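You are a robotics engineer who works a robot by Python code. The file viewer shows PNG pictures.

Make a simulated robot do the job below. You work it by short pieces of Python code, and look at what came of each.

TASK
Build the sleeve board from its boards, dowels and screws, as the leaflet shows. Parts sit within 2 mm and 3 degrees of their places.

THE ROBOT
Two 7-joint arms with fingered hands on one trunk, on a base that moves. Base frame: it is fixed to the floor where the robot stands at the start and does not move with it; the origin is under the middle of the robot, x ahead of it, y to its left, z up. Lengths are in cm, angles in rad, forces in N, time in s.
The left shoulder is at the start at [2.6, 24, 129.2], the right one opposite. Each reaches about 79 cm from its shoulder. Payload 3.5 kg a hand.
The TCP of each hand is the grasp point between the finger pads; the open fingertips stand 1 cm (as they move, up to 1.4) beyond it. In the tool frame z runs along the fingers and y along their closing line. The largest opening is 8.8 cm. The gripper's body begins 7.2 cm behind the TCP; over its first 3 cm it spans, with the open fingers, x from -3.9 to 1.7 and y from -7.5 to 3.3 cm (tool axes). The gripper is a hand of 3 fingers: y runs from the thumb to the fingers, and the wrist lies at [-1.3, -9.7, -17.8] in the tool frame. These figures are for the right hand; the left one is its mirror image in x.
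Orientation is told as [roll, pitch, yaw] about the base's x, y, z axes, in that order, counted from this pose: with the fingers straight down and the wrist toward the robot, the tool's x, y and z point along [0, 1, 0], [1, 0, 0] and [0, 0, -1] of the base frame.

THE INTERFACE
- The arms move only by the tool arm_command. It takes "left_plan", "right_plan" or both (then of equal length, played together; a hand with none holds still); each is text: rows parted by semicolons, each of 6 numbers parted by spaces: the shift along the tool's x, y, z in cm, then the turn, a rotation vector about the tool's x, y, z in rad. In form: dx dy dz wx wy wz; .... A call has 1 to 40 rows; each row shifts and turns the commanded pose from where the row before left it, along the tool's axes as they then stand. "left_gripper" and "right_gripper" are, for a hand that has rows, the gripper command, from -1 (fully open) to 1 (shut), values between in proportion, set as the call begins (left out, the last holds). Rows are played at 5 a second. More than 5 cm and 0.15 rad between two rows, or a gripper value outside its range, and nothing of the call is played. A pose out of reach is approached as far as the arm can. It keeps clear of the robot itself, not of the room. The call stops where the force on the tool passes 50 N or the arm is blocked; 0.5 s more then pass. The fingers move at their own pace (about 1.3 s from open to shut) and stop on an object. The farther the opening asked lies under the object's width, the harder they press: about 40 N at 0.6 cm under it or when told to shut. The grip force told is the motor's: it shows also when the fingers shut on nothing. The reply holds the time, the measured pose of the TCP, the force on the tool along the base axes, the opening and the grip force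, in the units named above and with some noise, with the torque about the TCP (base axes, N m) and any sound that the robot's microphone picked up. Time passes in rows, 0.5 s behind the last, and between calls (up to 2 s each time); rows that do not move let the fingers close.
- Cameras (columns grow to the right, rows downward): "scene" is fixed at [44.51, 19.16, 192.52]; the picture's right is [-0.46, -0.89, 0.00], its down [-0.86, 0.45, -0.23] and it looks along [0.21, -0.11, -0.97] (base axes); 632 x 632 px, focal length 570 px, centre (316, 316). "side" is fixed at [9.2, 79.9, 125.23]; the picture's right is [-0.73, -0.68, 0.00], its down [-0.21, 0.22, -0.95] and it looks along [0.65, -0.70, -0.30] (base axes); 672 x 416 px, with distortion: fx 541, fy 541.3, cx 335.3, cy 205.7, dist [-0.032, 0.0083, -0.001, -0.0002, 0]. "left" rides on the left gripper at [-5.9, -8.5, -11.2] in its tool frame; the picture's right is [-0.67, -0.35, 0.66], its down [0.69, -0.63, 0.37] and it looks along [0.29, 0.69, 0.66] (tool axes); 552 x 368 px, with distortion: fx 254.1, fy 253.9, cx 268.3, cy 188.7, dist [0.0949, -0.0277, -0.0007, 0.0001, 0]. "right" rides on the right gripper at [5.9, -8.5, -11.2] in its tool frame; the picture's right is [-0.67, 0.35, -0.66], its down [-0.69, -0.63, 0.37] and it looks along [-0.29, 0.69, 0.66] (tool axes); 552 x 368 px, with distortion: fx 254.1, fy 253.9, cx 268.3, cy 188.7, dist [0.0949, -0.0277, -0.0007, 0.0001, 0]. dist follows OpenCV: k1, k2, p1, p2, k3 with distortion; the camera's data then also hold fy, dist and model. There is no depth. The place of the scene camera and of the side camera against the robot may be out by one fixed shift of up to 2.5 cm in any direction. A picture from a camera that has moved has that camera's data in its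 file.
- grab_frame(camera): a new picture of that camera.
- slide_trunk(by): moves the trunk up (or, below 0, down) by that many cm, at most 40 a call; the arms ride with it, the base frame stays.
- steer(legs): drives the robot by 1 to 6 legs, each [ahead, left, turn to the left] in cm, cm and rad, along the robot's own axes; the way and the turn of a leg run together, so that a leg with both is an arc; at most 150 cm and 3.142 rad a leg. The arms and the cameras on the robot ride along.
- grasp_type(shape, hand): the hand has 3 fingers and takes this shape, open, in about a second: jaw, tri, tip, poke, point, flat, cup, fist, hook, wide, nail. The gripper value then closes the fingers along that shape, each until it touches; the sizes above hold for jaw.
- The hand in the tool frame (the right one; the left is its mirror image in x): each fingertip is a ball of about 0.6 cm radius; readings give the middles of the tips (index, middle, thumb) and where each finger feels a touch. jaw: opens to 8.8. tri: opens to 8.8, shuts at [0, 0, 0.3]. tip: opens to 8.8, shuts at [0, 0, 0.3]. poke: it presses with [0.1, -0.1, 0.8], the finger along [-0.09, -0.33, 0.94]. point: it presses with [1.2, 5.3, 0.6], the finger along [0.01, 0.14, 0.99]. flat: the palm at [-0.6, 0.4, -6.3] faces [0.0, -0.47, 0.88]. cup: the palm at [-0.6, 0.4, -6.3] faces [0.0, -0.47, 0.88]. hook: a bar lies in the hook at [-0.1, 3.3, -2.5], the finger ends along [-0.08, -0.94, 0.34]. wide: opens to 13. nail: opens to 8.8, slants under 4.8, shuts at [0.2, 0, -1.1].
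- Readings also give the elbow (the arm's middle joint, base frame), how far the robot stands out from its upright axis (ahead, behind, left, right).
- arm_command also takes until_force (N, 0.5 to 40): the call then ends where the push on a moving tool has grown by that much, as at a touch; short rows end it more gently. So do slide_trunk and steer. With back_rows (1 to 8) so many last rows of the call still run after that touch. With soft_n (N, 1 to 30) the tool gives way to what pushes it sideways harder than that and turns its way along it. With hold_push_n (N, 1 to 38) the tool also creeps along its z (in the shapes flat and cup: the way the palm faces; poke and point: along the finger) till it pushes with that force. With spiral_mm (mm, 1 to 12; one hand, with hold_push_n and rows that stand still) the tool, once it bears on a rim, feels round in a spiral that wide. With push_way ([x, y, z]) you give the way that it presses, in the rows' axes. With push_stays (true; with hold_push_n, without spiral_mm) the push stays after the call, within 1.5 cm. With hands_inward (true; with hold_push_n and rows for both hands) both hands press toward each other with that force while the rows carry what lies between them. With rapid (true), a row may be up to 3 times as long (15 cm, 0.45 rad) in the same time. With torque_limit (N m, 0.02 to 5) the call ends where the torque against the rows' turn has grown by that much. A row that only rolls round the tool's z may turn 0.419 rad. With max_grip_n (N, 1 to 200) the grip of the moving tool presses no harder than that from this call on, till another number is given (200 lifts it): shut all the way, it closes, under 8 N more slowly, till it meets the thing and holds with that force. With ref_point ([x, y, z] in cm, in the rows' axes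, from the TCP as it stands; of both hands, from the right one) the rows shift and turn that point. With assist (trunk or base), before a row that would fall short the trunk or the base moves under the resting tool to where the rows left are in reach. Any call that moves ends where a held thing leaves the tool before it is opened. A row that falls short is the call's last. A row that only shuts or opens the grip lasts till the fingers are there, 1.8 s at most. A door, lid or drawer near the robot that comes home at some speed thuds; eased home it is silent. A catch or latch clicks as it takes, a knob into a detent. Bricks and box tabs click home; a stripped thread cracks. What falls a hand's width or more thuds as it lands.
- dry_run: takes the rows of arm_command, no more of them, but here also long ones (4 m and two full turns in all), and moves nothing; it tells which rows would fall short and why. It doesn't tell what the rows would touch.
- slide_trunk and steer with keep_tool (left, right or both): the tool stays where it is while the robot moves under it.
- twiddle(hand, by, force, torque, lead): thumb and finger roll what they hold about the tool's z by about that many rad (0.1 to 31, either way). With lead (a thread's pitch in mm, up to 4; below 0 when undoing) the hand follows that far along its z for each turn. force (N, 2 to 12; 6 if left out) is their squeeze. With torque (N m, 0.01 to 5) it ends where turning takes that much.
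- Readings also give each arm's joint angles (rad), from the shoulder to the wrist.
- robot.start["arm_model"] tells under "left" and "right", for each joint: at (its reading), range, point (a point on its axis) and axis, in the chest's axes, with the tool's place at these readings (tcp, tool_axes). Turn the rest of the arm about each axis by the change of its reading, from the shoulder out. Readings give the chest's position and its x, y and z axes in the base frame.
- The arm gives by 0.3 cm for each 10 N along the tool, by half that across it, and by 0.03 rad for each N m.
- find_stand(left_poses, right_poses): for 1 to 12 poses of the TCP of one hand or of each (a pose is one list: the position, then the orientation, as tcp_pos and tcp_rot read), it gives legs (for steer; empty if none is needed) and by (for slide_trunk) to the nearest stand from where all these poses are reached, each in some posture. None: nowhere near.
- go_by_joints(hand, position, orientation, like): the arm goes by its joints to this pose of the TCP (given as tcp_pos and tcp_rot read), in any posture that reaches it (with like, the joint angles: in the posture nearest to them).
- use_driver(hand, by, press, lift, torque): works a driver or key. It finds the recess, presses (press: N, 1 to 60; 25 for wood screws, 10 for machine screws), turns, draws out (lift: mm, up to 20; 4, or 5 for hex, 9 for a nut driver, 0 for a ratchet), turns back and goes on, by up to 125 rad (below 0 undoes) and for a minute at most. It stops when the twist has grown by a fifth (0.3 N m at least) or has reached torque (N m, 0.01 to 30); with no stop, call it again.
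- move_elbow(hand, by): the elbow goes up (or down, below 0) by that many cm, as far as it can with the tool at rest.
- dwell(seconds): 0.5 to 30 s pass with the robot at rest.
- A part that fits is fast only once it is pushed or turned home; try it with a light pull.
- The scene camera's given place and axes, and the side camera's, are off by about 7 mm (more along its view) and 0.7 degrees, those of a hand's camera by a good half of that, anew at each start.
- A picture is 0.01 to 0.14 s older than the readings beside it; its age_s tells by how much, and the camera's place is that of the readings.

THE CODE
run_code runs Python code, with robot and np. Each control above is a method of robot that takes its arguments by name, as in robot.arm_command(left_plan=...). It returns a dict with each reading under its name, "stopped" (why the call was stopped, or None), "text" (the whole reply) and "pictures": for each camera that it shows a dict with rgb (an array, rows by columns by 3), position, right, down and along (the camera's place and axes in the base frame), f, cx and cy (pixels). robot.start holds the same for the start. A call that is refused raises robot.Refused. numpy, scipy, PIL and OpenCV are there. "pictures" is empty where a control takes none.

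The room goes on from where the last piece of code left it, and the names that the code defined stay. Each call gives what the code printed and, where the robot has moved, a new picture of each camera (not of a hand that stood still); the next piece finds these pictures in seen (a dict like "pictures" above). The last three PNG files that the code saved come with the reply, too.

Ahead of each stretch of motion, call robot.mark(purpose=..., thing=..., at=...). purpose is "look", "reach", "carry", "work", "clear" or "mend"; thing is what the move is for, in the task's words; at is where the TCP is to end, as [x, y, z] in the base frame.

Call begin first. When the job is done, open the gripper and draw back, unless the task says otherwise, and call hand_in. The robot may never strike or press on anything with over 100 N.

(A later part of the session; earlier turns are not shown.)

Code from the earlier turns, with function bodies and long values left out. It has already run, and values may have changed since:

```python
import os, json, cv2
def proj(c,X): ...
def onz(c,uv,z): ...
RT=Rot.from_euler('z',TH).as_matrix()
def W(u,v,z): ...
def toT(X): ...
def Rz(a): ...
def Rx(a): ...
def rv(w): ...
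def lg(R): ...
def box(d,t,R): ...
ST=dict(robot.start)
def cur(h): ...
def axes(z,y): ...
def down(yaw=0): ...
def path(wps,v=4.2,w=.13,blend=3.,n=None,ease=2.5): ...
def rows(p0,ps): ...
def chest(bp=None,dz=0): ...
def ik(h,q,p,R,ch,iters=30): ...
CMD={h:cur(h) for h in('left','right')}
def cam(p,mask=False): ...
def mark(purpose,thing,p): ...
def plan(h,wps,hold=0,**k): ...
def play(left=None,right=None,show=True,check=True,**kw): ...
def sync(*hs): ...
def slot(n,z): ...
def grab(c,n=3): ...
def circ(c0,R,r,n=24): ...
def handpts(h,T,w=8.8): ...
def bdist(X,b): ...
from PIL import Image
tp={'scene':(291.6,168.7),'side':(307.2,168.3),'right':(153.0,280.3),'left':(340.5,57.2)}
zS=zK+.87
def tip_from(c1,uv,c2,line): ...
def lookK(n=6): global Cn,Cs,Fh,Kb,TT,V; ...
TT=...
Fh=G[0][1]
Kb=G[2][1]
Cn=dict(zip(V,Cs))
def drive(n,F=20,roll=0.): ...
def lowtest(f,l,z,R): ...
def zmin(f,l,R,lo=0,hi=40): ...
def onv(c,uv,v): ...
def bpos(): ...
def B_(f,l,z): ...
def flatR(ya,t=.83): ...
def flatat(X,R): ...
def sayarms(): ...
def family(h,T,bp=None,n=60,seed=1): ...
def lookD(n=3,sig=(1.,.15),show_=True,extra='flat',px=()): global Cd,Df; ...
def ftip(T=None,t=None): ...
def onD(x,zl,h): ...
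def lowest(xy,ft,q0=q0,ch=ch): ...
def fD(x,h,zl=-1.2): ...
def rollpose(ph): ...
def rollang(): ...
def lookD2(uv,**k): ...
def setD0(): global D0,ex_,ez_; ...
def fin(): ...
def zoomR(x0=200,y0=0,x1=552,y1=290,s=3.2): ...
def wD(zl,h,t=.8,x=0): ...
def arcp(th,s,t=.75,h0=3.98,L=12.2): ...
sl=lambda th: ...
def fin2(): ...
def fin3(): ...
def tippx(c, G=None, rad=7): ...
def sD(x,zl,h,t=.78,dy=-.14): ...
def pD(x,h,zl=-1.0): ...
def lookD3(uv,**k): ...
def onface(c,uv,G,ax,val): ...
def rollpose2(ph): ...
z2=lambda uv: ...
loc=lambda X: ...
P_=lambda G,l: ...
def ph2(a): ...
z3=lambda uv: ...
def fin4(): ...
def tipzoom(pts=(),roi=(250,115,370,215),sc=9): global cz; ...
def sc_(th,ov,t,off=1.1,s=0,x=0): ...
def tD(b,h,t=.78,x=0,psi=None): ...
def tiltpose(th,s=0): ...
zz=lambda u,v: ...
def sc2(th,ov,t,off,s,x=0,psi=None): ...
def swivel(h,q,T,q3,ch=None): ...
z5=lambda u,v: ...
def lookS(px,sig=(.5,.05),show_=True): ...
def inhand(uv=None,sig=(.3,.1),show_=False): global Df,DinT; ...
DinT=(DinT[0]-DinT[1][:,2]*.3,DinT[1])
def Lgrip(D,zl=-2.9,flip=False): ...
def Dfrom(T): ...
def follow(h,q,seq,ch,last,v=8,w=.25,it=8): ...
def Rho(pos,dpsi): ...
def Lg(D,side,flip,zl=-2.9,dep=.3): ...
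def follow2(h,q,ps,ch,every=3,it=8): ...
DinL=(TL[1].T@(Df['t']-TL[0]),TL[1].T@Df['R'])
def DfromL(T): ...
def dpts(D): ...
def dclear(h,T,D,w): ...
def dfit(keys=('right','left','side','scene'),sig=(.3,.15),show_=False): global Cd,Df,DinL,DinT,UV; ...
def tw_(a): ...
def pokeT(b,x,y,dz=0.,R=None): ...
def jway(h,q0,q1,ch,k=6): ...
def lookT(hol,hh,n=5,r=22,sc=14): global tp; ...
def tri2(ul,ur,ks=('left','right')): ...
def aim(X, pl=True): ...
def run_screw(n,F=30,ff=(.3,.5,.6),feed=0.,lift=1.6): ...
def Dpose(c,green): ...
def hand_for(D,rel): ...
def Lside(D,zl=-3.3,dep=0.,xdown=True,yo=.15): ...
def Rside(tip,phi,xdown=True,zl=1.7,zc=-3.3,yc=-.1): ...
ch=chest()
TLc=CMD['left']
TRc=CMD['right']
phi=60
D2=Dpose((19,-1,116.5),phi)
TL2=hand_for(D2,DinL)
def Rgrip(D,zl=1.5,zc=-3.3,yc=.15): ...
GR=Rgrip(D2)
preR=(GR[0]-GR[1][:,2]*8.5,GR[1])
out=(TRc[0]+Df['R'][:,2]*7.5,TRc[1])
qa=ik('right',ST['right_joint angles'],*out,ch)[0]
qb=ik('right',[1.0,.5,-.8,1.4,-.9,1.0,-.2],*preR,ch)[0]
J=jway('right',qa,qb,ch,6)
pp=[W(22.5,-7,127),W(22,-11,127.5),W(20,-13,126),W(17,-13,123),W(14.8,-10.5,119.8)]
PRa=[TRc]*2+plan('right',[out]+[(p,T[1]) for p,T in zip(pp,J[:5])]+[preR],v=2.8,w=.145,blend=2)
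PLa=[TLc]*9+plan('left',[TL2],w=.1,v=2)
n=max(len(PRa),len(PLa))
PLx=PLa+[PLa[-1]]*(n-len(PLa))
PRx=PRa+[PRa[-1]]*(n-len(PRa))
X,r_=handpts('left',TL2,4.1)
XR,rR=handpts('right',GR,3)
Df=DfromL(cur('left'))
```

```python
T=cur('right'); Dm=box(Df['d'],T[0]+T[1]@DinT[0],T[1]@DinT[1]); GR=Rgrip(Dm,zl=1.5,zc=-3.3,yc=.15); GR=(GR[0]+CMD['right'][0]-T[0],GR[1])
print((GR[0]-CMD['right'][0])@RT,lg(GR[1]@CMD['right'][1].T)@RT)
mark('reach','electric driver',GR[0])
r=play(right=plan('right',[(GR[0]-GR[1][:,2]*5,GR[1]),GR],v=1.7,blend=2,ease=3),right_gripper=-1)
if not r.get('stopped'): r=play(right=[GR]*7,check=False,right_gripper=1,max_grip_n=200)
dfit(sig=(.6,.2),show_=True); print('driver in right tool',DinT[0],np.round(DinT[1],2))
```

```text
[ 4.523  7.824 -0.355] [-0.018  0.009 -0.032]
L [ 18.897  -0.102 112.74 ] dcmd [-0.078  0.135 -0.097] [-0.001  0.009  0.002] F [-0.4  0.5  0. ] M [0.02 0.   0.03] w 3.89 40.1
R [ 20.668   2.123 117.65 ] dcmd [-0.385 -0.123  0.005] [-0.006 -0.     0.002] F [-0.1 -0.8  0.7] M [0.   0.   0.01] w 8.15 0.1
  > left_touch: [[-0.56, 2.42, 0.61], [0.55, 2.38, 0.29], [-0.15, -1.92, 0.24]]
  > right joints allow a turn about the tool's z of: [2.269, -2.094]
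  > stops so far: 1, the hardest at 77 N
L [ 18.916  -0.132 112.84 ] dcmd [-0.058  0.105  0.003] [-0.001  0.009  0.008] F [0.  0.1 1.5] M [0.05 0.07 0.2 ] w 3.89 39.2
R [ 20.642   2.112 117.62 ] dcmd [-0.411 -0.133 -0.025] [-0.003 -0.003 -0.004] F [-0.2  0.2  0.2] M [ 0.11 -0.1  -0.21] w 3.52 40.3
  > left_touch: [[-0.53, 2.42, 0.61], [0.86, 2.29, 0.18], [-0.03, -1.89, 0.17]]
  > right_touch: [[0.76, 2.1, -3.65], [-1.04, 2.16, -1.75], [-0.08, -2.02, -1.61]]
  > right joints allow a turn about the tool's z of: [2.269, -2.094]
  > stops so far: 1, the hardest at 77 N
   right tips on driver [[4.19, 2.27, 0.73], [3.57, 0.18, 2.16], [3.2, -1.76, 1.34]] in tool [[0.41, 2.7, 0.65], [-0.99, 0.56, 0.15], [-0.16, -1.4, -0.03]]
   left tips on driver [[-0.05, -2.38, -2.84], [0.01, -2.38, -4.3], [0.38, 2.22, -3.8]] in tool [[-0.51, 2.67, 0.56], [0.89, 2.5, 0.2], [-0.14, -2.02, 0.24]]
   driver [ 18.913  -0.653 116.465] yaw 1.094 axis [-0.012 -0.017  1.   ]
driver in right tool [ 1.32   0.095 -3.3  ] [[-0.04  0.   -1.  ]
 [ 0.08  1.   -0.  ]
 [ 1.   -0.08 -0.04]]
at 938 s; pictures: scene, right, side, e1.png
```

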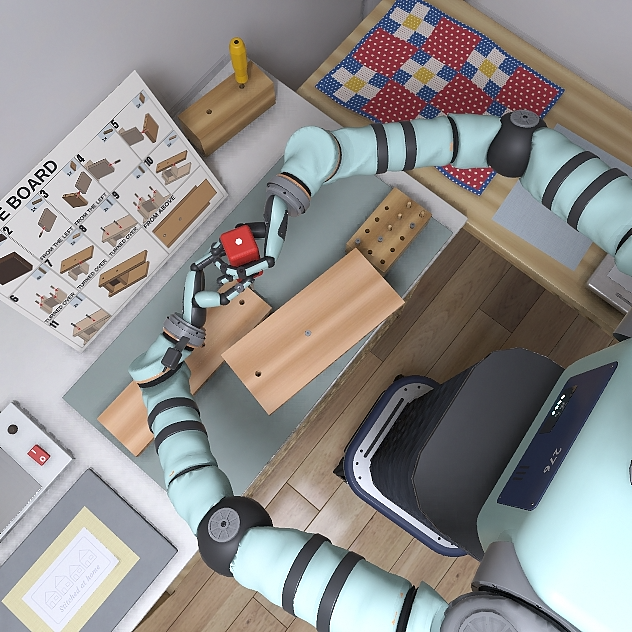

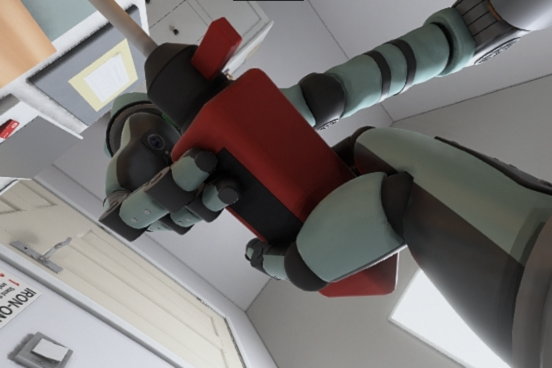

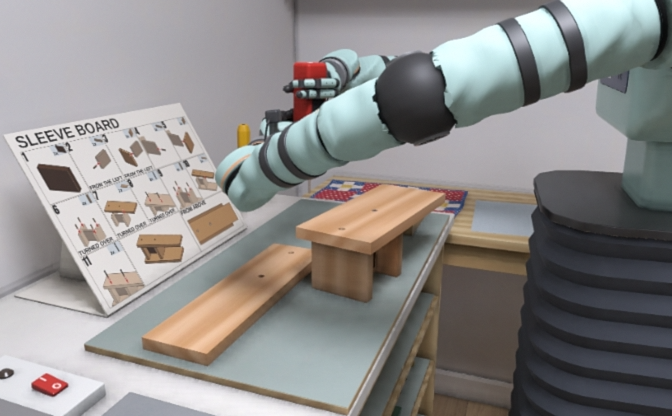

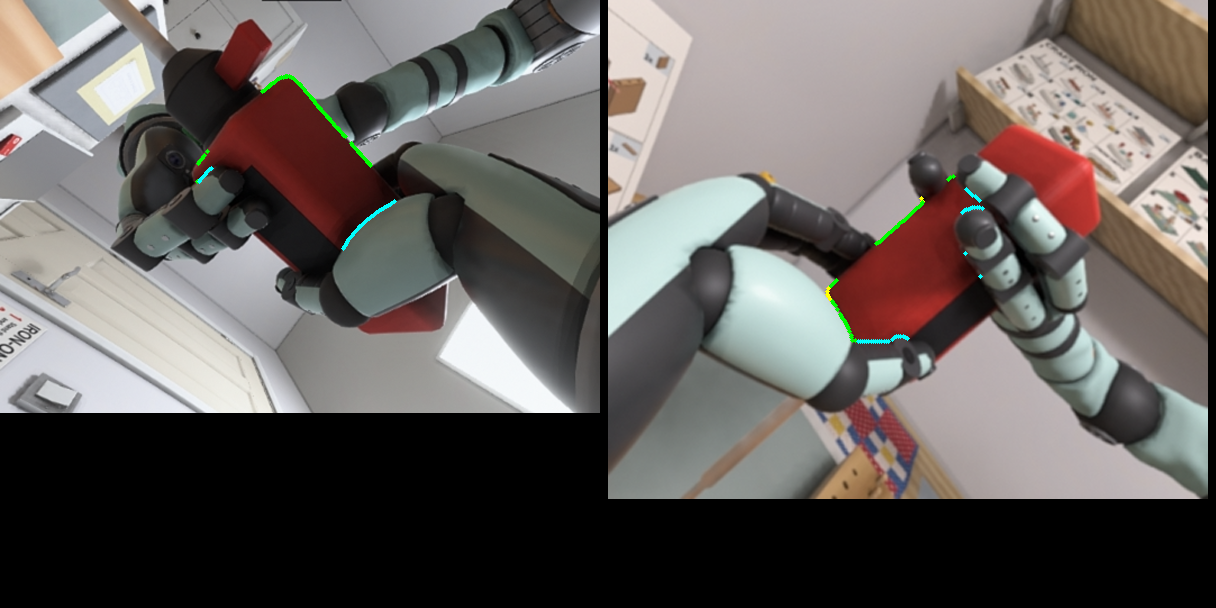

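```python
sync(); ch=chest(); TLc=CMD['left']; TRc=CMD['right']
def Dtip(tip,phi): return box(Df['d'],tip+[0,0,16.55],RT@Rz(np.radians(phi)))
def Rfor(tip,phi): return hand_for(Dtip(tip,phi),DinT)
s0=slot('s0',zS)
PRa=[TRc]*3+plan('right',[(TRc[0]-TRc[1][:,2]*5,TRc[1]),Rfor(W(14.5,-18,100),42),Rfor(s0+[0,0,3.5],35),Rfor(s0+[0,0,1.5],35)],v=3,blend=3)
V1=(W(20,-10.5,101.5),down(-1.35)@Rx(0.))
q1=ik('left',[.8,.5,-.8,1.4,.9,-1.2,1.4],*V1,ch); print(q1[:3])
PLa=[TLc]*9+plan('left',[(W(21,-3,109),rv(.55*lg(V1[1]@TLc[1].T))@TLc[1]),V1],v=2.5,w=.145,blend=3)
n=max(len(PRa),len(PLa)); PLx=PLa+[PLa[-1]]*(n-len(PLa)); PRx=PRa+[PRa[-1]]*(n-len(PRa)); print(len(PLa),len(PRa))
for i in range(2,n,2):
    Di=Dfrom(PRx[i]); X,r_=handpts('left',PLx[i],7); XR,rR=handpts('right',PRx[i],3.5)
    print(i,'left-driver %.1f'%dclear('left',PLx[i],Di,7),'hands %.1f'%(np.linalg.norm(X[:,None]-XR[None],axis=2)-r_[:,None]-rR[None]).min(),'right-foot %.1f'%(bdist(XR,Fh)-rR).min(),'left-foot %.1f'%(bdist(X,Fh)-r_).min(),'tip',np.round(toT(P_(Di,(0,0,-16.55))),1))
q=follow2('right',ST['right_joint angles'],PRa,ch,4); follow2('left',ST['left_joint angles'],PLa,ch,3)
print(robot.dry_run(left_plan=rows(cur('left'),PLx),right_plan=rows(cur('right'),PRx))['text'])
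def camat(h,T,c=None):
    c=c or cam(grab(h,1)); T0=cur(h); M=T[1]@T0[1].T; return dict(c,t=T[0]+M@(c['t']-T0[0]),R=M@c['R'])
cl=camat('left',V1); print(toT(cl['t']),proj(cl,s0),np.linalg.norm(cl['t']-s0))
```

```text
(array([ 1.253,  0.171, -0.951,  0.857,  1.816, -1.243, -0.36 ]), np.float64(1.6280579355608324e-14), np.float64(1.290915608639265e-16))
25 15
2 left-driver 1.1 hands 2.6 right-foot 15.2 left-foot 7.4 tip [19.  -0.4 99.8]
4 left-driver 1.3 hands 2.9 right-foot 14.8 left-foot 7.4 tip [17.9 -2.2 99.9]
6 left-driver 4.7 hands 4.5 right-foot 14.0 left-foot 7.4 tip [16.  -7.1 99.9]
8 left-driver 9.4 hands 8.0 right-foot 14.4 left-foot 7.4 tip [ 15.3 -12.3 100. ]
10 left-driver 13.4 hands 11.6 right-foot 16.2 left-foot 8.3 tip [ 14.4 -17.3  99.6]
12 left-driver 16.0 hands 13.8 right-foot 14.7 left-foot 10.8 tip [ 12.3 -20.3  96.1]
14 left-driver 15.5 hands 13.3 right-foot 12.6 left-foot 11.1 tip [ 12.  -20.6  94.1]
16 left-driver 14.7 hands 12.4 right-foot 12.6 left-foot 10.4 tip [ 12.  -20.6  94.1]
18 left-driver 12.7 hands 10.8 right-foot 12.6 left-foot 9.1 tip [ 12.  -20.6  94.1]
20 left-driver 10.4 hands 9.2 right-foot 12.6 left-foot 7.6 tip [ 12.  -20.6  94.1]
22 left-driver 8.4 hands 7.4 right-foot 12.6 left-foot 6.6 tip [ 12.  -20.6  94.1]
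24 left-driver 7.5 hands 6.2 right-foot 12.6 left-foot 6.4 tip [ 12.  -20.6  94.1]
0 [ 1.06  0.61 -0.92  1.28 -0.74  0.97 -0.17] dq 0.02 0.00 0.000 el [ -2. -37. 119.] wr [ 19. -18. 119.] tcp [ 21.   2. 118.]
4 [ 1.02  0.68 -0.91  1.37 -0.73  0.95 -0.16] dq 0.07 0.00 0.000 el [ -3. -40. 119.] wr [ 18. -20. 119.] tcp [ 19.   0. 118.]
8 [ 0.79  0.99 -0.79  1.73 -0.66  0.72 -0.04] dq 0.07 0.00 0.000 el [ -9. -49. 119.] wr [ 12. -30. 120.] tcp [ 18. -10. 118.]
12 [ 0.43  1.15 -0.59  1.94 -0.56  0.48 -0.08] dq 0.10 0.00 0.000 el [-17. -54. 118.] wr [  5. -36. 116.] tcp [ 15. -19. 114.]
14 [ 0.37  1.11 -0.58  1.93 -0.57  0.49 -0.13] dq 0.01 0.00 0.000 el [-18. -54. 117.] wr [  5. -36. 114.] tcp [ 15. -19. 112.]
0 [ 1.18  0.5  -1.5   0.76  0.04  1.45  2.15] dq 0.04 0.00 0.000 el [ -5.  27. 120.] wr [ 20.  19. 107.] tcp [ 19.  -0. 113.]
3 [ 1.18  0.5  -1.5   0.76  0.04  1.45  2.15] dq 0.00 0.00 0.000 el [ -5.  27. 120.] wr [ 20.  19. 107.] tcp [ 19.  -0. 113.]
6 [ 1.18  0.5  -1.51  0.76  0.05  1.45  2.15] dq 0.00 0.00 0.000 el [ -5.  27. 120.] wr [ 20.  19. 107.] tcp [ 19.  -0. 113.]
9 [ 1.19  0.49 -1.51  0.73  0.03  1.46  2.14] dq 0.02 0.00 0.000 el [ -5.  27. 120.] wr [ 20.  19. 107.] tcp [ 19.  -0. 113.]
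12 [ 1.3   0.34 -1.61  0.4  -0.21  1.68  1.96] dq 0.15 0.00 0.000 el [ -3.  21. 121.] wr [ 23.  19. 111.] tcp [ 20.  -1. 111.]
15 [ 1.4   0.28 -1.65  0.29 -0.43  1.69  1.79] dq 0.06 0.65 0.009 el [ -3.  19. 124.] wr [ 25.  16. 116.] tcp [ 21.  -2. 110.]
18 [ 1.45  0.01 -1.76  0.03 -0.65  1.81  1.54] dq 0.14 4.79 0.148 el [ -4.  11. 123.] wr [ 24.   8. 117.] tcp [ 21.  -5. 107.]
21 [ 1.17 -0.39 -2.47  0.03 -1.4   2.86  0.3 ] dq 0.70 30.48 1.383 el [-12.   4. 113.] wr [ 10.  -9. 101.] tcp [ 20.  -8. 104.]
24 [ 1.07 -0.36 -2.53  0.03 -1.47  2.86 -0.12] dq 0.11 32.96 1.574 el [-13.   5. 111.] wr [ 9. -7. 96.] tcp [ 20. -10. 102.]
left hand would fall short: row 15 (row 15: the arm is stretched; short by 0.5 cm and 0.07 rad; the last pose is in reach with the trunk moved by -5.0 cm; with assist the robot looks for a place from which the rows are in reach)
left fingertips at the last pose, as now bent (base frame): [[79.8, 4.3, 100.8], [80.9, 5.3, 101.2], [77.4, 8.4, 101.2]]
right fingertips at the last pose, as now bent (base frame): [[75.7, -0.7, 111.4], [77.2, -2.4, 112.9], [78.7, -3.7, 112.0]]
[ 12.004  -3.373 112.709] [[373.615 125.159]] 26.516749853711097
at 938 s; pictures: scene, side
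```

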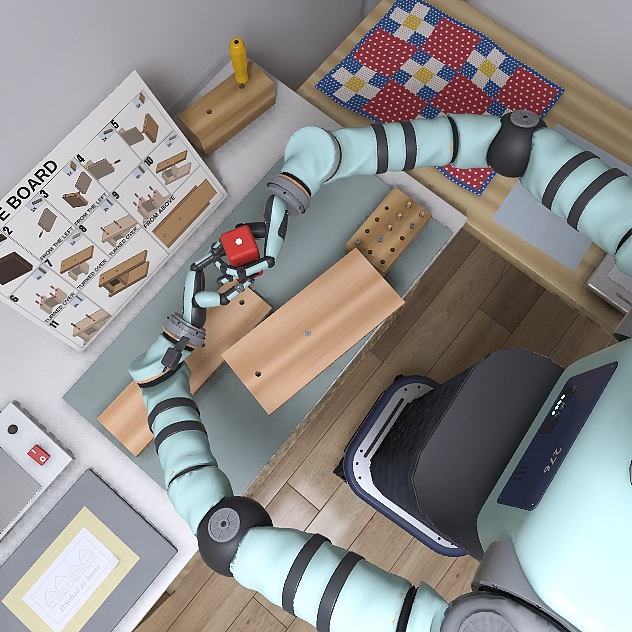

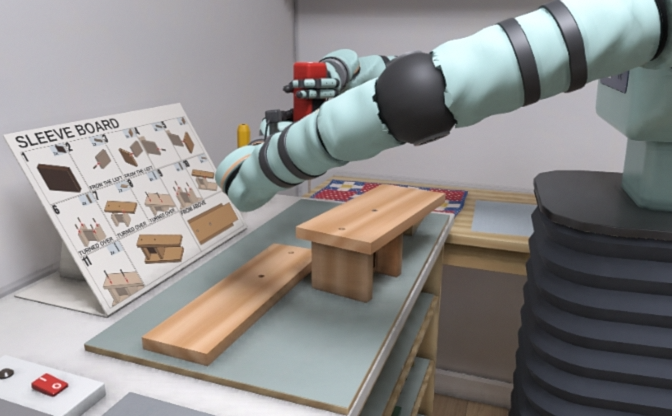

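```python
c0=cam(grab('left',1)); T0=cur('left'); cl_t=T0[1].T@(c0['t']-T0[0])
def L2R(al,pitch,roll=0.):
    f=np.radians(al); z=np.array([np.cos(f)*np.cos(pitch),np.sin(f)*np.cos(pitch),-np.sin(pitch)]); y=np.array([-np.sin(f),np.cos(f),0]); return axes(z,y)@Rz(roll)
for al,pt,ro in((-100,.3,0),(-100,.6,0),(-90,.5,0),(-90,.5,-.4),(-80,.7,-.5),(-90,.8,-.5),(-70,.8,-.8)):
    R=L2R(al,pt,ro); T=(W(13.5,-4.5,111)-R@cl_t,R); cl=camat('left',T,c0)
    q,ep,er,el,wr=ik('left',[.6,.1,-.6,1.4,.3,-.5,1.6],*T,ch,50); X,r_=handpts('left',T,7); XR,rR=handpts('right',PRa[-1],3.5)
    print(al,pt,ro,np.round(toT(T[0]),1),np.round(proj(cl,s0)[0]),np.round(proj(cl,s0+[0,0,7])[0]),np.round(q,2),'%.2f'%ep,'foot %.1f'%(bdist(X,Fh)-r_).min(),'hands %.1f'%(np.linalg.norm(X[:,None]-XR[None],axis=2)-r_[:,None]-rR[None]).min(),'driver %.1f'%dclear('left',T,Dfrom(PRa[-1]),7),'turn %.2f'%np.linalg.norm(lg(R@TLc[1].T)))
```

```text
-100 0.3 0 [ 20.5 -14.7 101.7] [336. 416.] [405. 369.] [ 1.3   0.33 -1.75  1.01  0.96  0.42  1.73] 0.00 foot 3.0 hands 9.0 driver 5.7 turn 0.63
-100 0.6 0 [ 21.1 -11.7  99.5] [429. 363.] [504. 314.] [ 1.1   0.39 -1.28  1.11  1.81 -0.28  0.66] 0.00 foot 4.5 hands 9.8 driver 9.3 turn 0.88
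-90 0.5 0 [ 22.2 -11.3 100.1] [432. 436.] [526. 397.] [ 0.98  0.37 -1.14  1.18  1.05 -0.25  1.37] 0.00 foot 3.7 hands 9.8 driver 9.2 turn 0.89
-90 0.5 -0.4 [ 19.1 -10.   97.6] [393. 370.] [496. 376.] [ 0.71  0.24 -0.73  1.35  0.93 -0.87  1.69] 0.00 foot 2.6 hands 9.8 driver 9.1 turn 1.05
-80 0.7 -0.5 [18.5 -6.  96.4] [481. 420.] [628. 462.] [ 0.56  0.07 -0.49  1.49  0.64 -1.35  1.93] 0.00 foot 1.7 hands 9.9 driver 11.5 turn 1.36
-90 0.8 -0.5 [18.1 -5.4 96.2] [522. 366.] [675. 379.] [ 0.67  0.19 -0.61  1.45  0.83 -1.36  1.83] 0.00 foot 1.2 hands 9.9 driver 11.5 turn 1.34
-70 0.8 -0.8 [15.1 -4.2 95.6] [486. 459.] [588. 528.] [ 0.45 -0.19 -0.33  1.58  0.44 -1.83  2.3 ] 0.00 foot -0.4 hands 9.9 driver 11.4 turn 1.72
at 938 s; pictures: none, as the robot has not moved
```

```python
V1=(W(19.5,-10.5,101.5),down(-1.3)@Rx(.1))
q1=ik('left',[.9,.1,-.7,1.2,1.3,-1.4,.5],*V1,ch,50)[0]; print(q1)
J=jway('left',ST['left_joint angles'],q1,ch,5)
for T in J: print(np.round(toT(T[0]),1),np.round(T[1][:,2]@RT,2),np.round(T[1][:,1]@RT,2))
pp=[W(19.5,-1.5,111.5),W(20,-3,109.5),W(20,-5,107),W(20,-7.5,104.3)]
PLa=[TLc]*6+plan('left',[(p,T[1]) for p,T in zip(pp,J[:4])]+[V1],v=2.5,w=.145,blend=2)
n=max(len(PRa),len(PLa)); PLx=PLa+[PLa[-1]]*(n-len(PLa)); PRx=PRa+[PRa[-1]]*(n-len(PRa)); print(len(PLa),len(PRa))
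for i in range(2,n,2):
    Di=Dfrom(PRx[i]); X,r_=handpts('left',PLx[i],7); XR,rR=handpts('right',PRx[i],3.5)
    print(i,'left-driver %.1f'%dclear('left',PLx[i],Di,7),'hands %.1f'%(np.linalg.norm(X[:,None]-XR[None],axis=2)-r_[:,None]-rR[None]).min(),'left-foot %.1f'%(bdist(X,Fh)-r_).min())
follow2('left',ST['left_joint angles'],PLa,ch,3)
print(robot.dry_run(left_plan=rows(cur('left'),PLx),right_plan=rows(cur('right'),PRx))['text'])
cl=camat('left',V1,c0); print(toT(cl['t']),proj(cl,s0),np.linalg.norm(cl['t']-s0))
```

```text
[ 1.189  0.056 -0.691  0.85   1.535 -1.478 -0.199]
[ 26.9  -5.2 112.9] [-0.06 -0.99 -0.13] [ 0.88 -0.11  0.45]
[ 33.1  -7.  110.4] [ 0.32 -0.83 -0.46] [ 0.82 -0.    0.57]
[ 33.3  -7.9 105.6] [ 0.32 -0.5  -0.8 ] [ 0.86 -0.2   0.47]
[ 27.6  -9.4 101.8] [ 0.09 -0.16 -0.98] [ 0.78 -0.6   0.17]
[ 19.5 -10.5 101.5] [-0.03  0.1  -1.  ] [ 0.27 -0.96 -0.1 ]
29 15
2 left-driver 1.1 hands 2.6 left-foot 7.4
4 left-driver 1.3 hands 2.9 left-foot 7.4
6 left-driver 4.8 hands 4.5 left-foot 7.4
8 left-driver 9.4 hands 8.3 left-foot 7.4
10 left-driver 13.2 hands 12.2 left-foot 7.3
12 left-driver 15.3 hands 14.1 left-foot 7.3
14 left-driver 14.8 hands 13.4 left-foot 8.3
16 left-driver 14.1 hands 13.2 left-foot 8.2
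18 left-driver 13.5 hands 13.0 left-foot 7.1
20 left-driver 12.8 hands 11.4 left-foot 6.3
22 left-driver 11.2 hands 9.5 left-foot 5.9
24 left-driver 9.8 hands 7.7 left-foot 5.7
26 left-driver 8.0 hands 6.2 left-foot 5.9
28 left-driver 7.3 hands 5.8 left-foot 6.0
0 [ 1.18  0.5  -1.5   0.76  0.04  1.45  2.15] dq 0.04 0.00 0.000 el [ -5.  27. 120.] wr [ 20.  19. 107.] tcp [ 19.  -0. 113.]
3 [ 1.18  0.5  -1.5   0.76  0.04  1.45  2.15] dq 0.00 0.00 0.000 el [ -5.  27. 120.] wr [ 20.  19. 107.] tcp [ 19.  -0. 113.]
6 [ 1.18  0.52 -1.5   0.79  0.06  1.4   2.13] dq 0.04 0.00 0.000 el [ -5.  27. 120.] wr [ 19.  19. 107.] tcp [ 19.  -0. 113.]
9 [ 1.08  0.66 -1.35  1.13  0.22  0.93  1.89] dq 0.17 0.00 0.000 el [ -7.  32. 119.] wr [ 16.  19. 108.] tcp [ 19.  -1. 112.]
12 [ 0.88  0.69 -1.08  1.43  0.37  0.4   1.54] dq 0.21 0.00 0.000 el [-11.  34. 115.] wr [ 11.  16. 109.] tcp [ 20.  -2. 111.]
15 [ 0.69  0.56 -0.79  1.66  0.35 -0.25  1.35] dq 0.20 0.00 0.000 el [-14.  32. 110.] wr [  7.  12. 112.] tcp [ 20.  -3. 109.]
18 [ 0.88  0.56 -0.95  1.71  0.5  -0.76  1.39] dq 0.16 0.00 0.000 el [-10.  31. 114.] wr [  7.   7. 116.] tcp [ 20.  -5. 107.]
21 [ 1.24  0.56 -1.26  1.53  1.   -0.78  1.05] dq 0.18 0.00 0.000 el [ -4.  28. 123.] wr [ 10.   4. 119.] tcp [ 20.  -7. 105.]
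24 [ 1.41  0.44 -1.41  1.25  1.64 -0.78  0.31] dq 0.29 0.00 0.000 el [ -2.  23. 126.] wr [ 15.   1. 120.] tcp [ 20.  -9. 103.]
27 [ 1.42  0.23 -1.31  0.9   2.01 -1.08 -0.24] dq 0.11 0.00 0.000 el [ -2.  17. 125.] wr [ 18.  -2. 120.] tcp [ 20. -10. 102.]
28 [ 1.42  0.21 -1.3   0.86  2.02 -1.11 -0.27] dq 0.04 0.00 0.000 el [ -2.  16. 125.] wr [ 19.  -3. 120.] tcp [ 20. -11. 102.]
every row is in reach
left fingertips at the last pose, as now bent (base frame): [[79.4, 4.2, 100.5], [80.4, 5.2, 101.0], [76.8, 8.2, 101.4]]
right fingertips at the last pose, as now bent (base frame): [[75.7, -0.7, 111.4], [77.2, -2.4, 112.9], [78.7, -3.7, 112.0]]
[ 11.469  -4.901 113.522] [[366.059 118.874]] 26.198600568872134
at 938 s; pictures: scene, side
```

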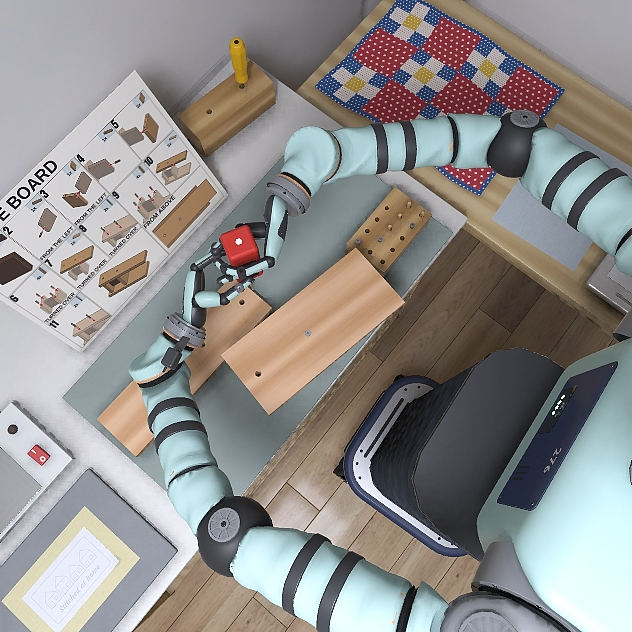

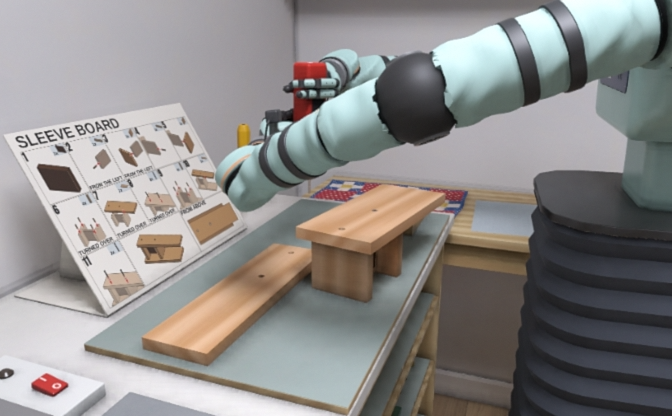

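```python
mark('reach','next screw in the block',PRa[-1][0])
f0=np.array(ST['right_fingertips'])
r=play(left=[TLc]*3,check=False,show=False,left_gripper=-.6); print(ST['right_fingertips'],ST.get('right_touch'),ST['right_ft_torque'])
if not r.get('stopped') and np.abs(np.array(ST['right_fingertips'])-f0).max()<1.2:
    r=play(left=PLa[3:],right=PRa[3:],check=False)
sayarms(); Df=Dfrom(cur('right')); dfit(keys=('right','side','scene'),sig=(.6,.2),show_=True); print('driver in right tool',DinT[0],np.round(DinT[1],3))
```

```text
[[0.41, 2.7, 0.65], [-1.03, 0.6, 0.22], [-0.16, -1.4, -0.03]] [[0.73, 2.13, -3.55], [-1.15, 2.17, -1.79], [-0.07, -2.02, -1.58]] [0.12, -0.01, 0.0]
L [ 19.465 -10.547 101.43 ] dcmd [-0.035 -0.047 -0.07 ] [ 0.003 -0.005 -0.007] F [-0.5 -0.1  0.2] M [0.01 0.01 0.03] w 7.02 0.2
R [ 15.001 -19.08  111.93 ] dcmd [ 0.049 -0.051  0.12 ] [0.007 0.005 0.013] F [ 0.3 -0.4 -3.3] M [ 0.06 -0.1   0.02] w 3.44 40.0
  > right_touch: [[0.74, 2.08, -3.5], [-1.12, 2.16, -1.9], [-0.09, -2.05, -1.55]]
  > left joints allow a turn about the tool's z of: [0.349, -1.745]
  > right joints allow a turn about the tool's z of: [2.443, -0.698]
  > stops so far: 1, the hardest at 77 N
left [ 1.42  0.22 -1.31  0.89  2.02 -1.1  -0.26] elbow [ -2.  17. 125.]
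right [ 0.38  1.11 -0.58  1.92 -0.57  0.5  -0.13] elbow [-18. -54. 116.]
chest [-36.019  -5.745 129.05 ] pitch 0.026 [-36.5, 9.0] [58.2, 25.4, 30.1, 57.3]
   right tips on driver [[4.2, 2.44, 0.77], [3.7, 0.34, 2.18], [3.3, -1.62, 1.28]] in tool [[0.41, 2.7, 0.65], [-1.03, 0.6, 0.22], [-0.16, -1.4, -0.03]]
   driver [ 12.292 -20.776 110.795] yaw 0.599 axis [-0.006  0.014  1.   ]
driver in right tool [ 1.295 -0.01  -3.36 ] [[-0.042  0.023 -0.999]
 [ 0.061  0.998  0.021]
 [ 0.997 -0.06  -0.043]]
at 946 s; pictures: scene, right, left, side, e1.png
```

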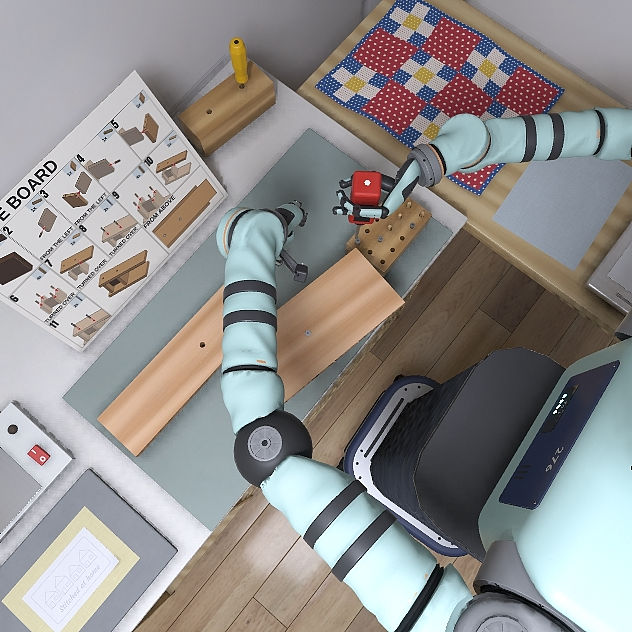

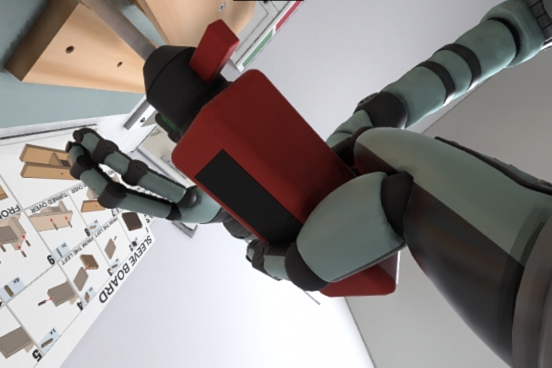

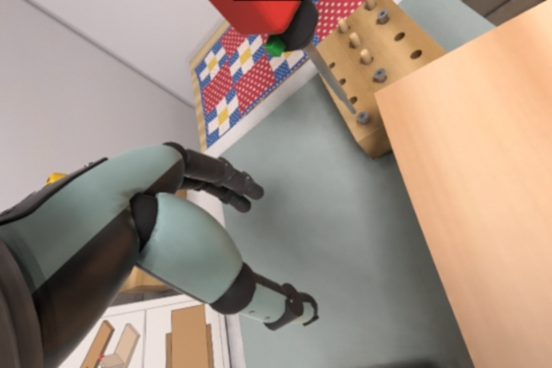

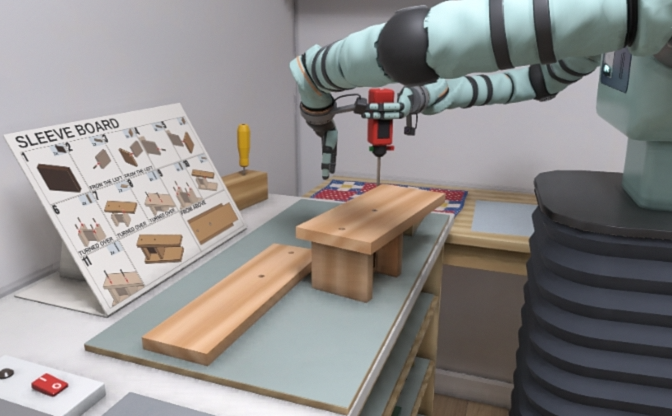

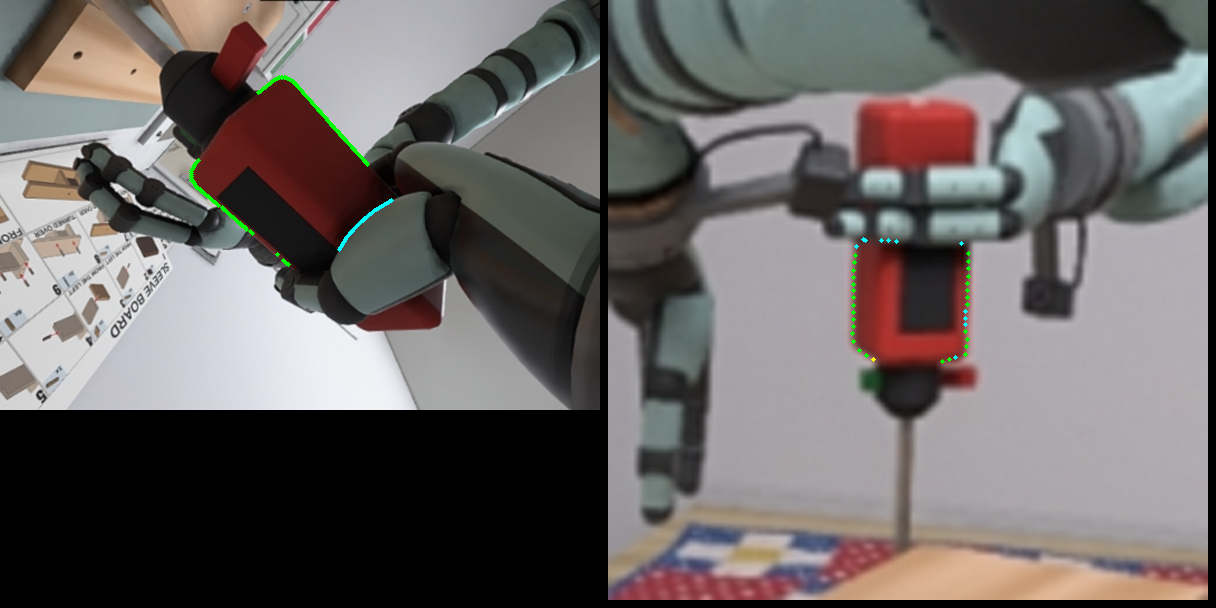

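```python
def lookP(X,ks=('left','scene'),r=(20,12),n=6,px=600,pts=None):
    global Q0,tp
    lookK(n); tp=P_(Df,(0,0,-16.55)); ims=[]; Q0={}
    for k,rr in zip(ks,r):
        c=Cn[k]; uv=proj(c,X+[0,0,.6])[0]; q=(int(uv[0]-rr),int(uv[1]-rr)); sc=px/(2*rr); Q0[k]=(np.array(q,float),sc)
        im=c['rgb'][max(q[1],0):q[1]+2*rr,max(q[0],0):q[0]+2*rr].astype(float); lo,hi=np.percentile(im,.5),np.percentile(im,99.7); im=np.clip((im-lo)/(hi-lo),0,1)*255
        o=cv2.resize(im.astype(np.uint8),(px,px),interpolation=cv2.INTER_CUBIC); f=lambda p:(int((p[0]-q[0])*sc),int((p[1]-q[1])*sc))
        for p in proj(c,np.array([tp+Df['R'][:,2]*s for s in np.arange(0,4.1,.5)])): cv2.circle(o,f(p),2,(255,0,0),-1)
        for p in proj(c,circ(X,np.eye(3),.43,16)): cv2.circle(o,f(p),1,(0,0,255),-1)
        cv2.circle(o,f(proj(c,X)[0]),2,(0,255,0),-1); ims.append(o)
    Image.fromarray(np.concatenate(ims,1)).save('d1.png'); print('X',toT(X),'model tip',toT(tp))
def upx(k,x,y,px=600): q,sc=Q0[k]; return q+np.array([x%px,y])/sc
lookP(slot('s0',zS)); print(toT(Kb['t']),toT(slot('s0',zS)))
```

```text
true [ 15.09  -18.613 111.888] [0.138 0.416 0.078] [[0.41, 2.7, 0.65], [-1.03, 0.6, 0.22], [-0.16, -1.4, -0.03]]
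X [ 12.008 -20.639  92.583] model tip [ 12.388 -21.008  94.247]
[  8.973 -26.642  89.44 ] [ 12.003 -20.657  92.583]
at 946 s; pictures: d1.png
```

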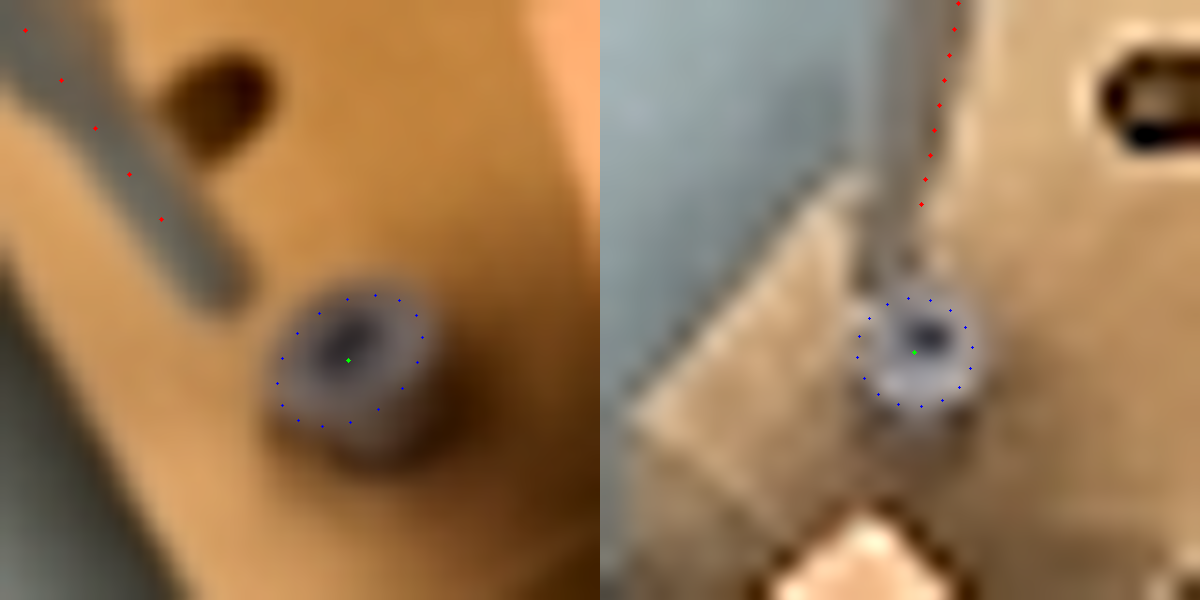

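```python
tpx=tip_from(Cn['left'],upx('left',222,297),Cn['scene'],(upx('scene',925,10),upx('scene',889,255)))
hd,e=tri2(upx('left',351,350),upx('scene',921,349),('left','scene')); print(toT(tpx),toT(hd),e)
hd2=onz(Cn['left'],upx('left',351,350),zS)[0]; hd3=onz(Cn['scene'],upx('scene',921,349),zS)[0]; print(toT(hd2),toT(hd3))
Tt=TT['right']; print('tip in tool',Tt[1].T@(tpx-Tt[0]),'model',DinT[0]+DinT[1]@[0,0,-16.55],'model tip by true hand',toT(Tt[0]+Tt[1]@(DinT[0]+DinT[1]@[0,0,-16.55])))
for z in(93.8,94.,94.2): print(z,toT(onz(Cn['left'],upx('left',222,297),z)[0]))
```

```text
[ 12.351 -20.601  93.836] [ 11.975 -20.675  92.619] 0.018257796459156823
[ 11.968 -20.697  92.583] [ 11.99  -20.691  92.583]
tip in tool [18.177 -0.392 -2.606] model [17.826 -0.349 -2.65 ] model tip by true hand [ 12.305 -20.582  94.188]
93.8 [ 12.353 -20.63   93.8  ]
94.0 [ 12.343 -20.468  94.   ]
94.2 [ 12.332 -20.305  94.2  ]
at 946 s; pictures: none, as the robot has not moved
```

```python
hd=W(11.98,-20.69,92.6); d=hd+[0,0,.32]-W(12.35,-20.56,93.9)
p0,R_=CMD['right']; r=play(right=[(p0+d*s,R_) for s in(.35,.8,1)],check=False)
Df=box(Df['d'],Df['t']+(tpx+d-P_(Df,(0,0,-16.55))),Df['R'])
lookP(hd,r=(14,9))
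```

```text
L [ 19.53  -10.574 101.36 ] dcmd [ 0.03  -0.074 -0.14 ] [ 0.003 -0.005 -0.007] F [-1.  -0.2  0.2] M [-0.01 -0.02 -0.03] w 7.02 0.1
R [ 14.776 -19.072 110.91 ] dcmd [0.194 0.087 0.08 ] [0.007 0.005 0.013] F [ 0.4 -0.5 -3.1] M [ 0.02 -0.07 -0.01] w 3.44 40.0
  > right_touch: [[0.67, 2.13, -3.49], [-1.08, 2.15, -1.89], [-0.15, -2.01, -1.65]]
  > right joints allow a turn about the tool's z of: [2.443, -0.698]
  > stops so far: 1, the hardest at 77 N
true [ 14.763 -18.745 110.926] [0.181 0.414 0.095] [[0.41, 2.7, 0.65], [-1.03, 0.6, 0.22], [-0.16, -1.4, -0.03]]
X [ 11.98 -20.69  92.6 ] model tip [ 11.981 -20.731  92.856]
at 947 s; pictures: scene, right, side, d1.png
```

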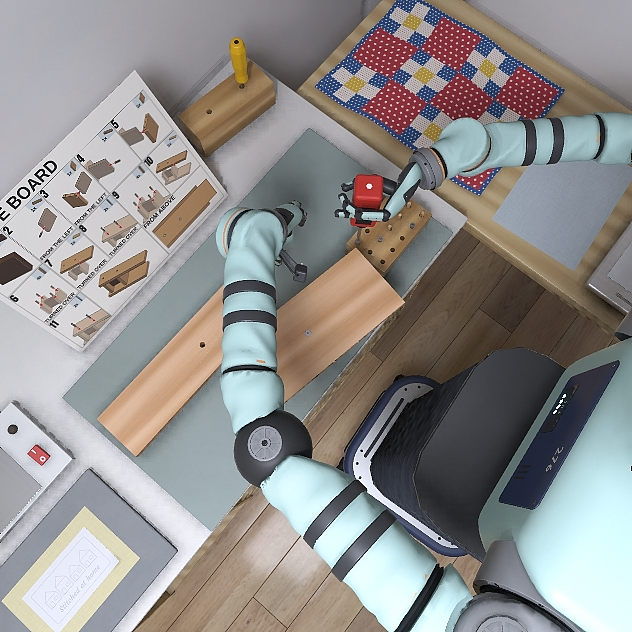

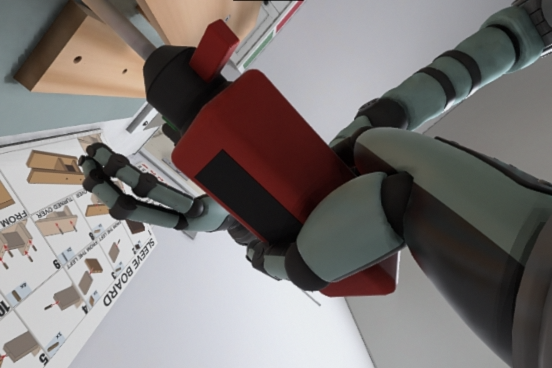

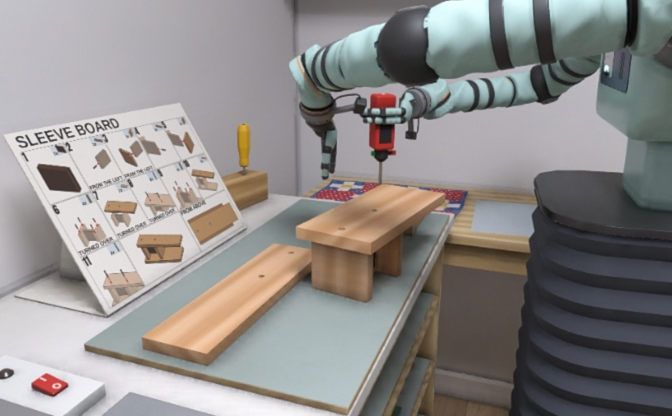

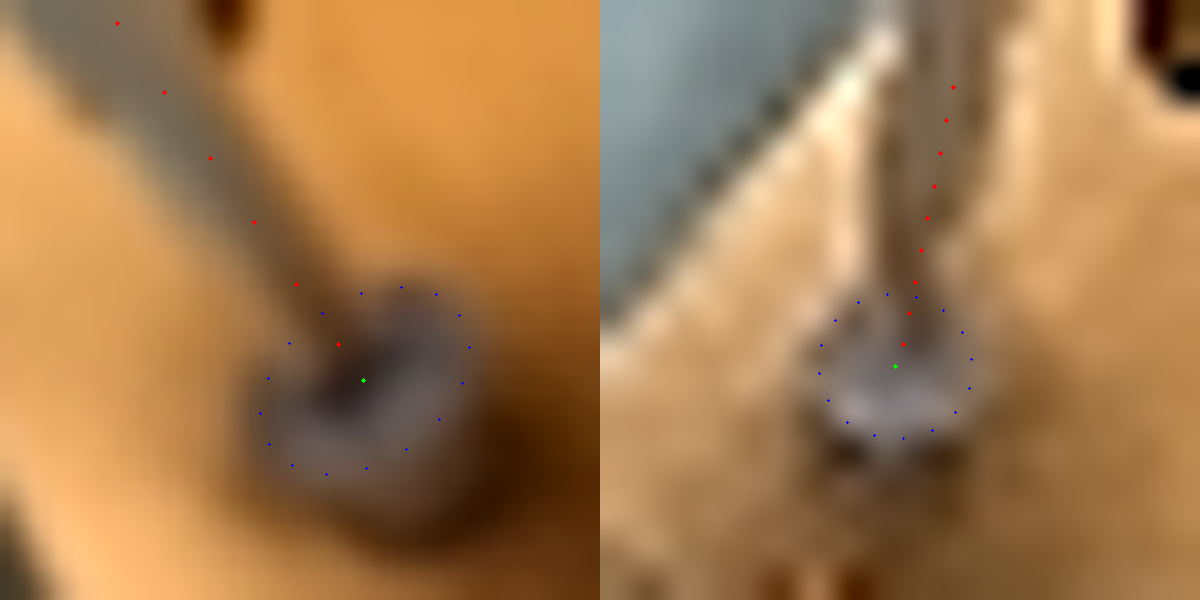

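```python
mark('work','screw: set the bit in',CMD['right'][0]-[0,0,.8])
p0,R_=CMD['right']; e=RT@[-.04,0,0]; zt0=TT['right'][0][2]
r=play(right=[(p0+e-[0,0,z],R_) for z in(.12,.3,.5,.68,.8,.8,.8)],check=False); print(ST.get('right_mean force'))
Df=box(Df['d'],Df['t']-[0,0,.6],Df['R']); lookP(hd,r=(14,9)); print('sunk',zt0-TT['right'][0][2])
```

```text
L [ 19.528 -10.476 101.37 ] dcmd [ 0.028  0.024 -0.13 ] [ 0.003 -0.005 -0.007] F [-0.9 -0.1  0.2] M [0.01 0.02 0.01] w 7.02 0.0
R [ 14.63  -19.108 110.14 ] dcmd [0.088 0.052 0.11 ] [0.007 0.007 0.013] F [-0.2  0.3  5.5] M [-0.06  0.18 -0.01] w 3.44 40.4
  > right_touch: [[0.62, 2.1, -3.52], [-1.08, 2.14, -2.02], [-0.13, -1.98, -1.62]]
  > right joints allow a turn about the tool's z of: [2.443, -0.698]
  > stops so far: 1, the hardest at 77 N
[0.42, 0.1, 3.89]
true [ 14.704 -18.744 110.202] [0.162 0.415 0.172] [[0.3, 2.83, 0.68], [-1.03, 0.6, 0.22], [-0.18, -1.4, 0.02]]
X [ 11.98 -20.69  92.6 ] model tip [ 11.981 -20.731  92.256]
sunk 0.7236370896350053
at 949 s; pictures: scene, right, side, d1.png
```

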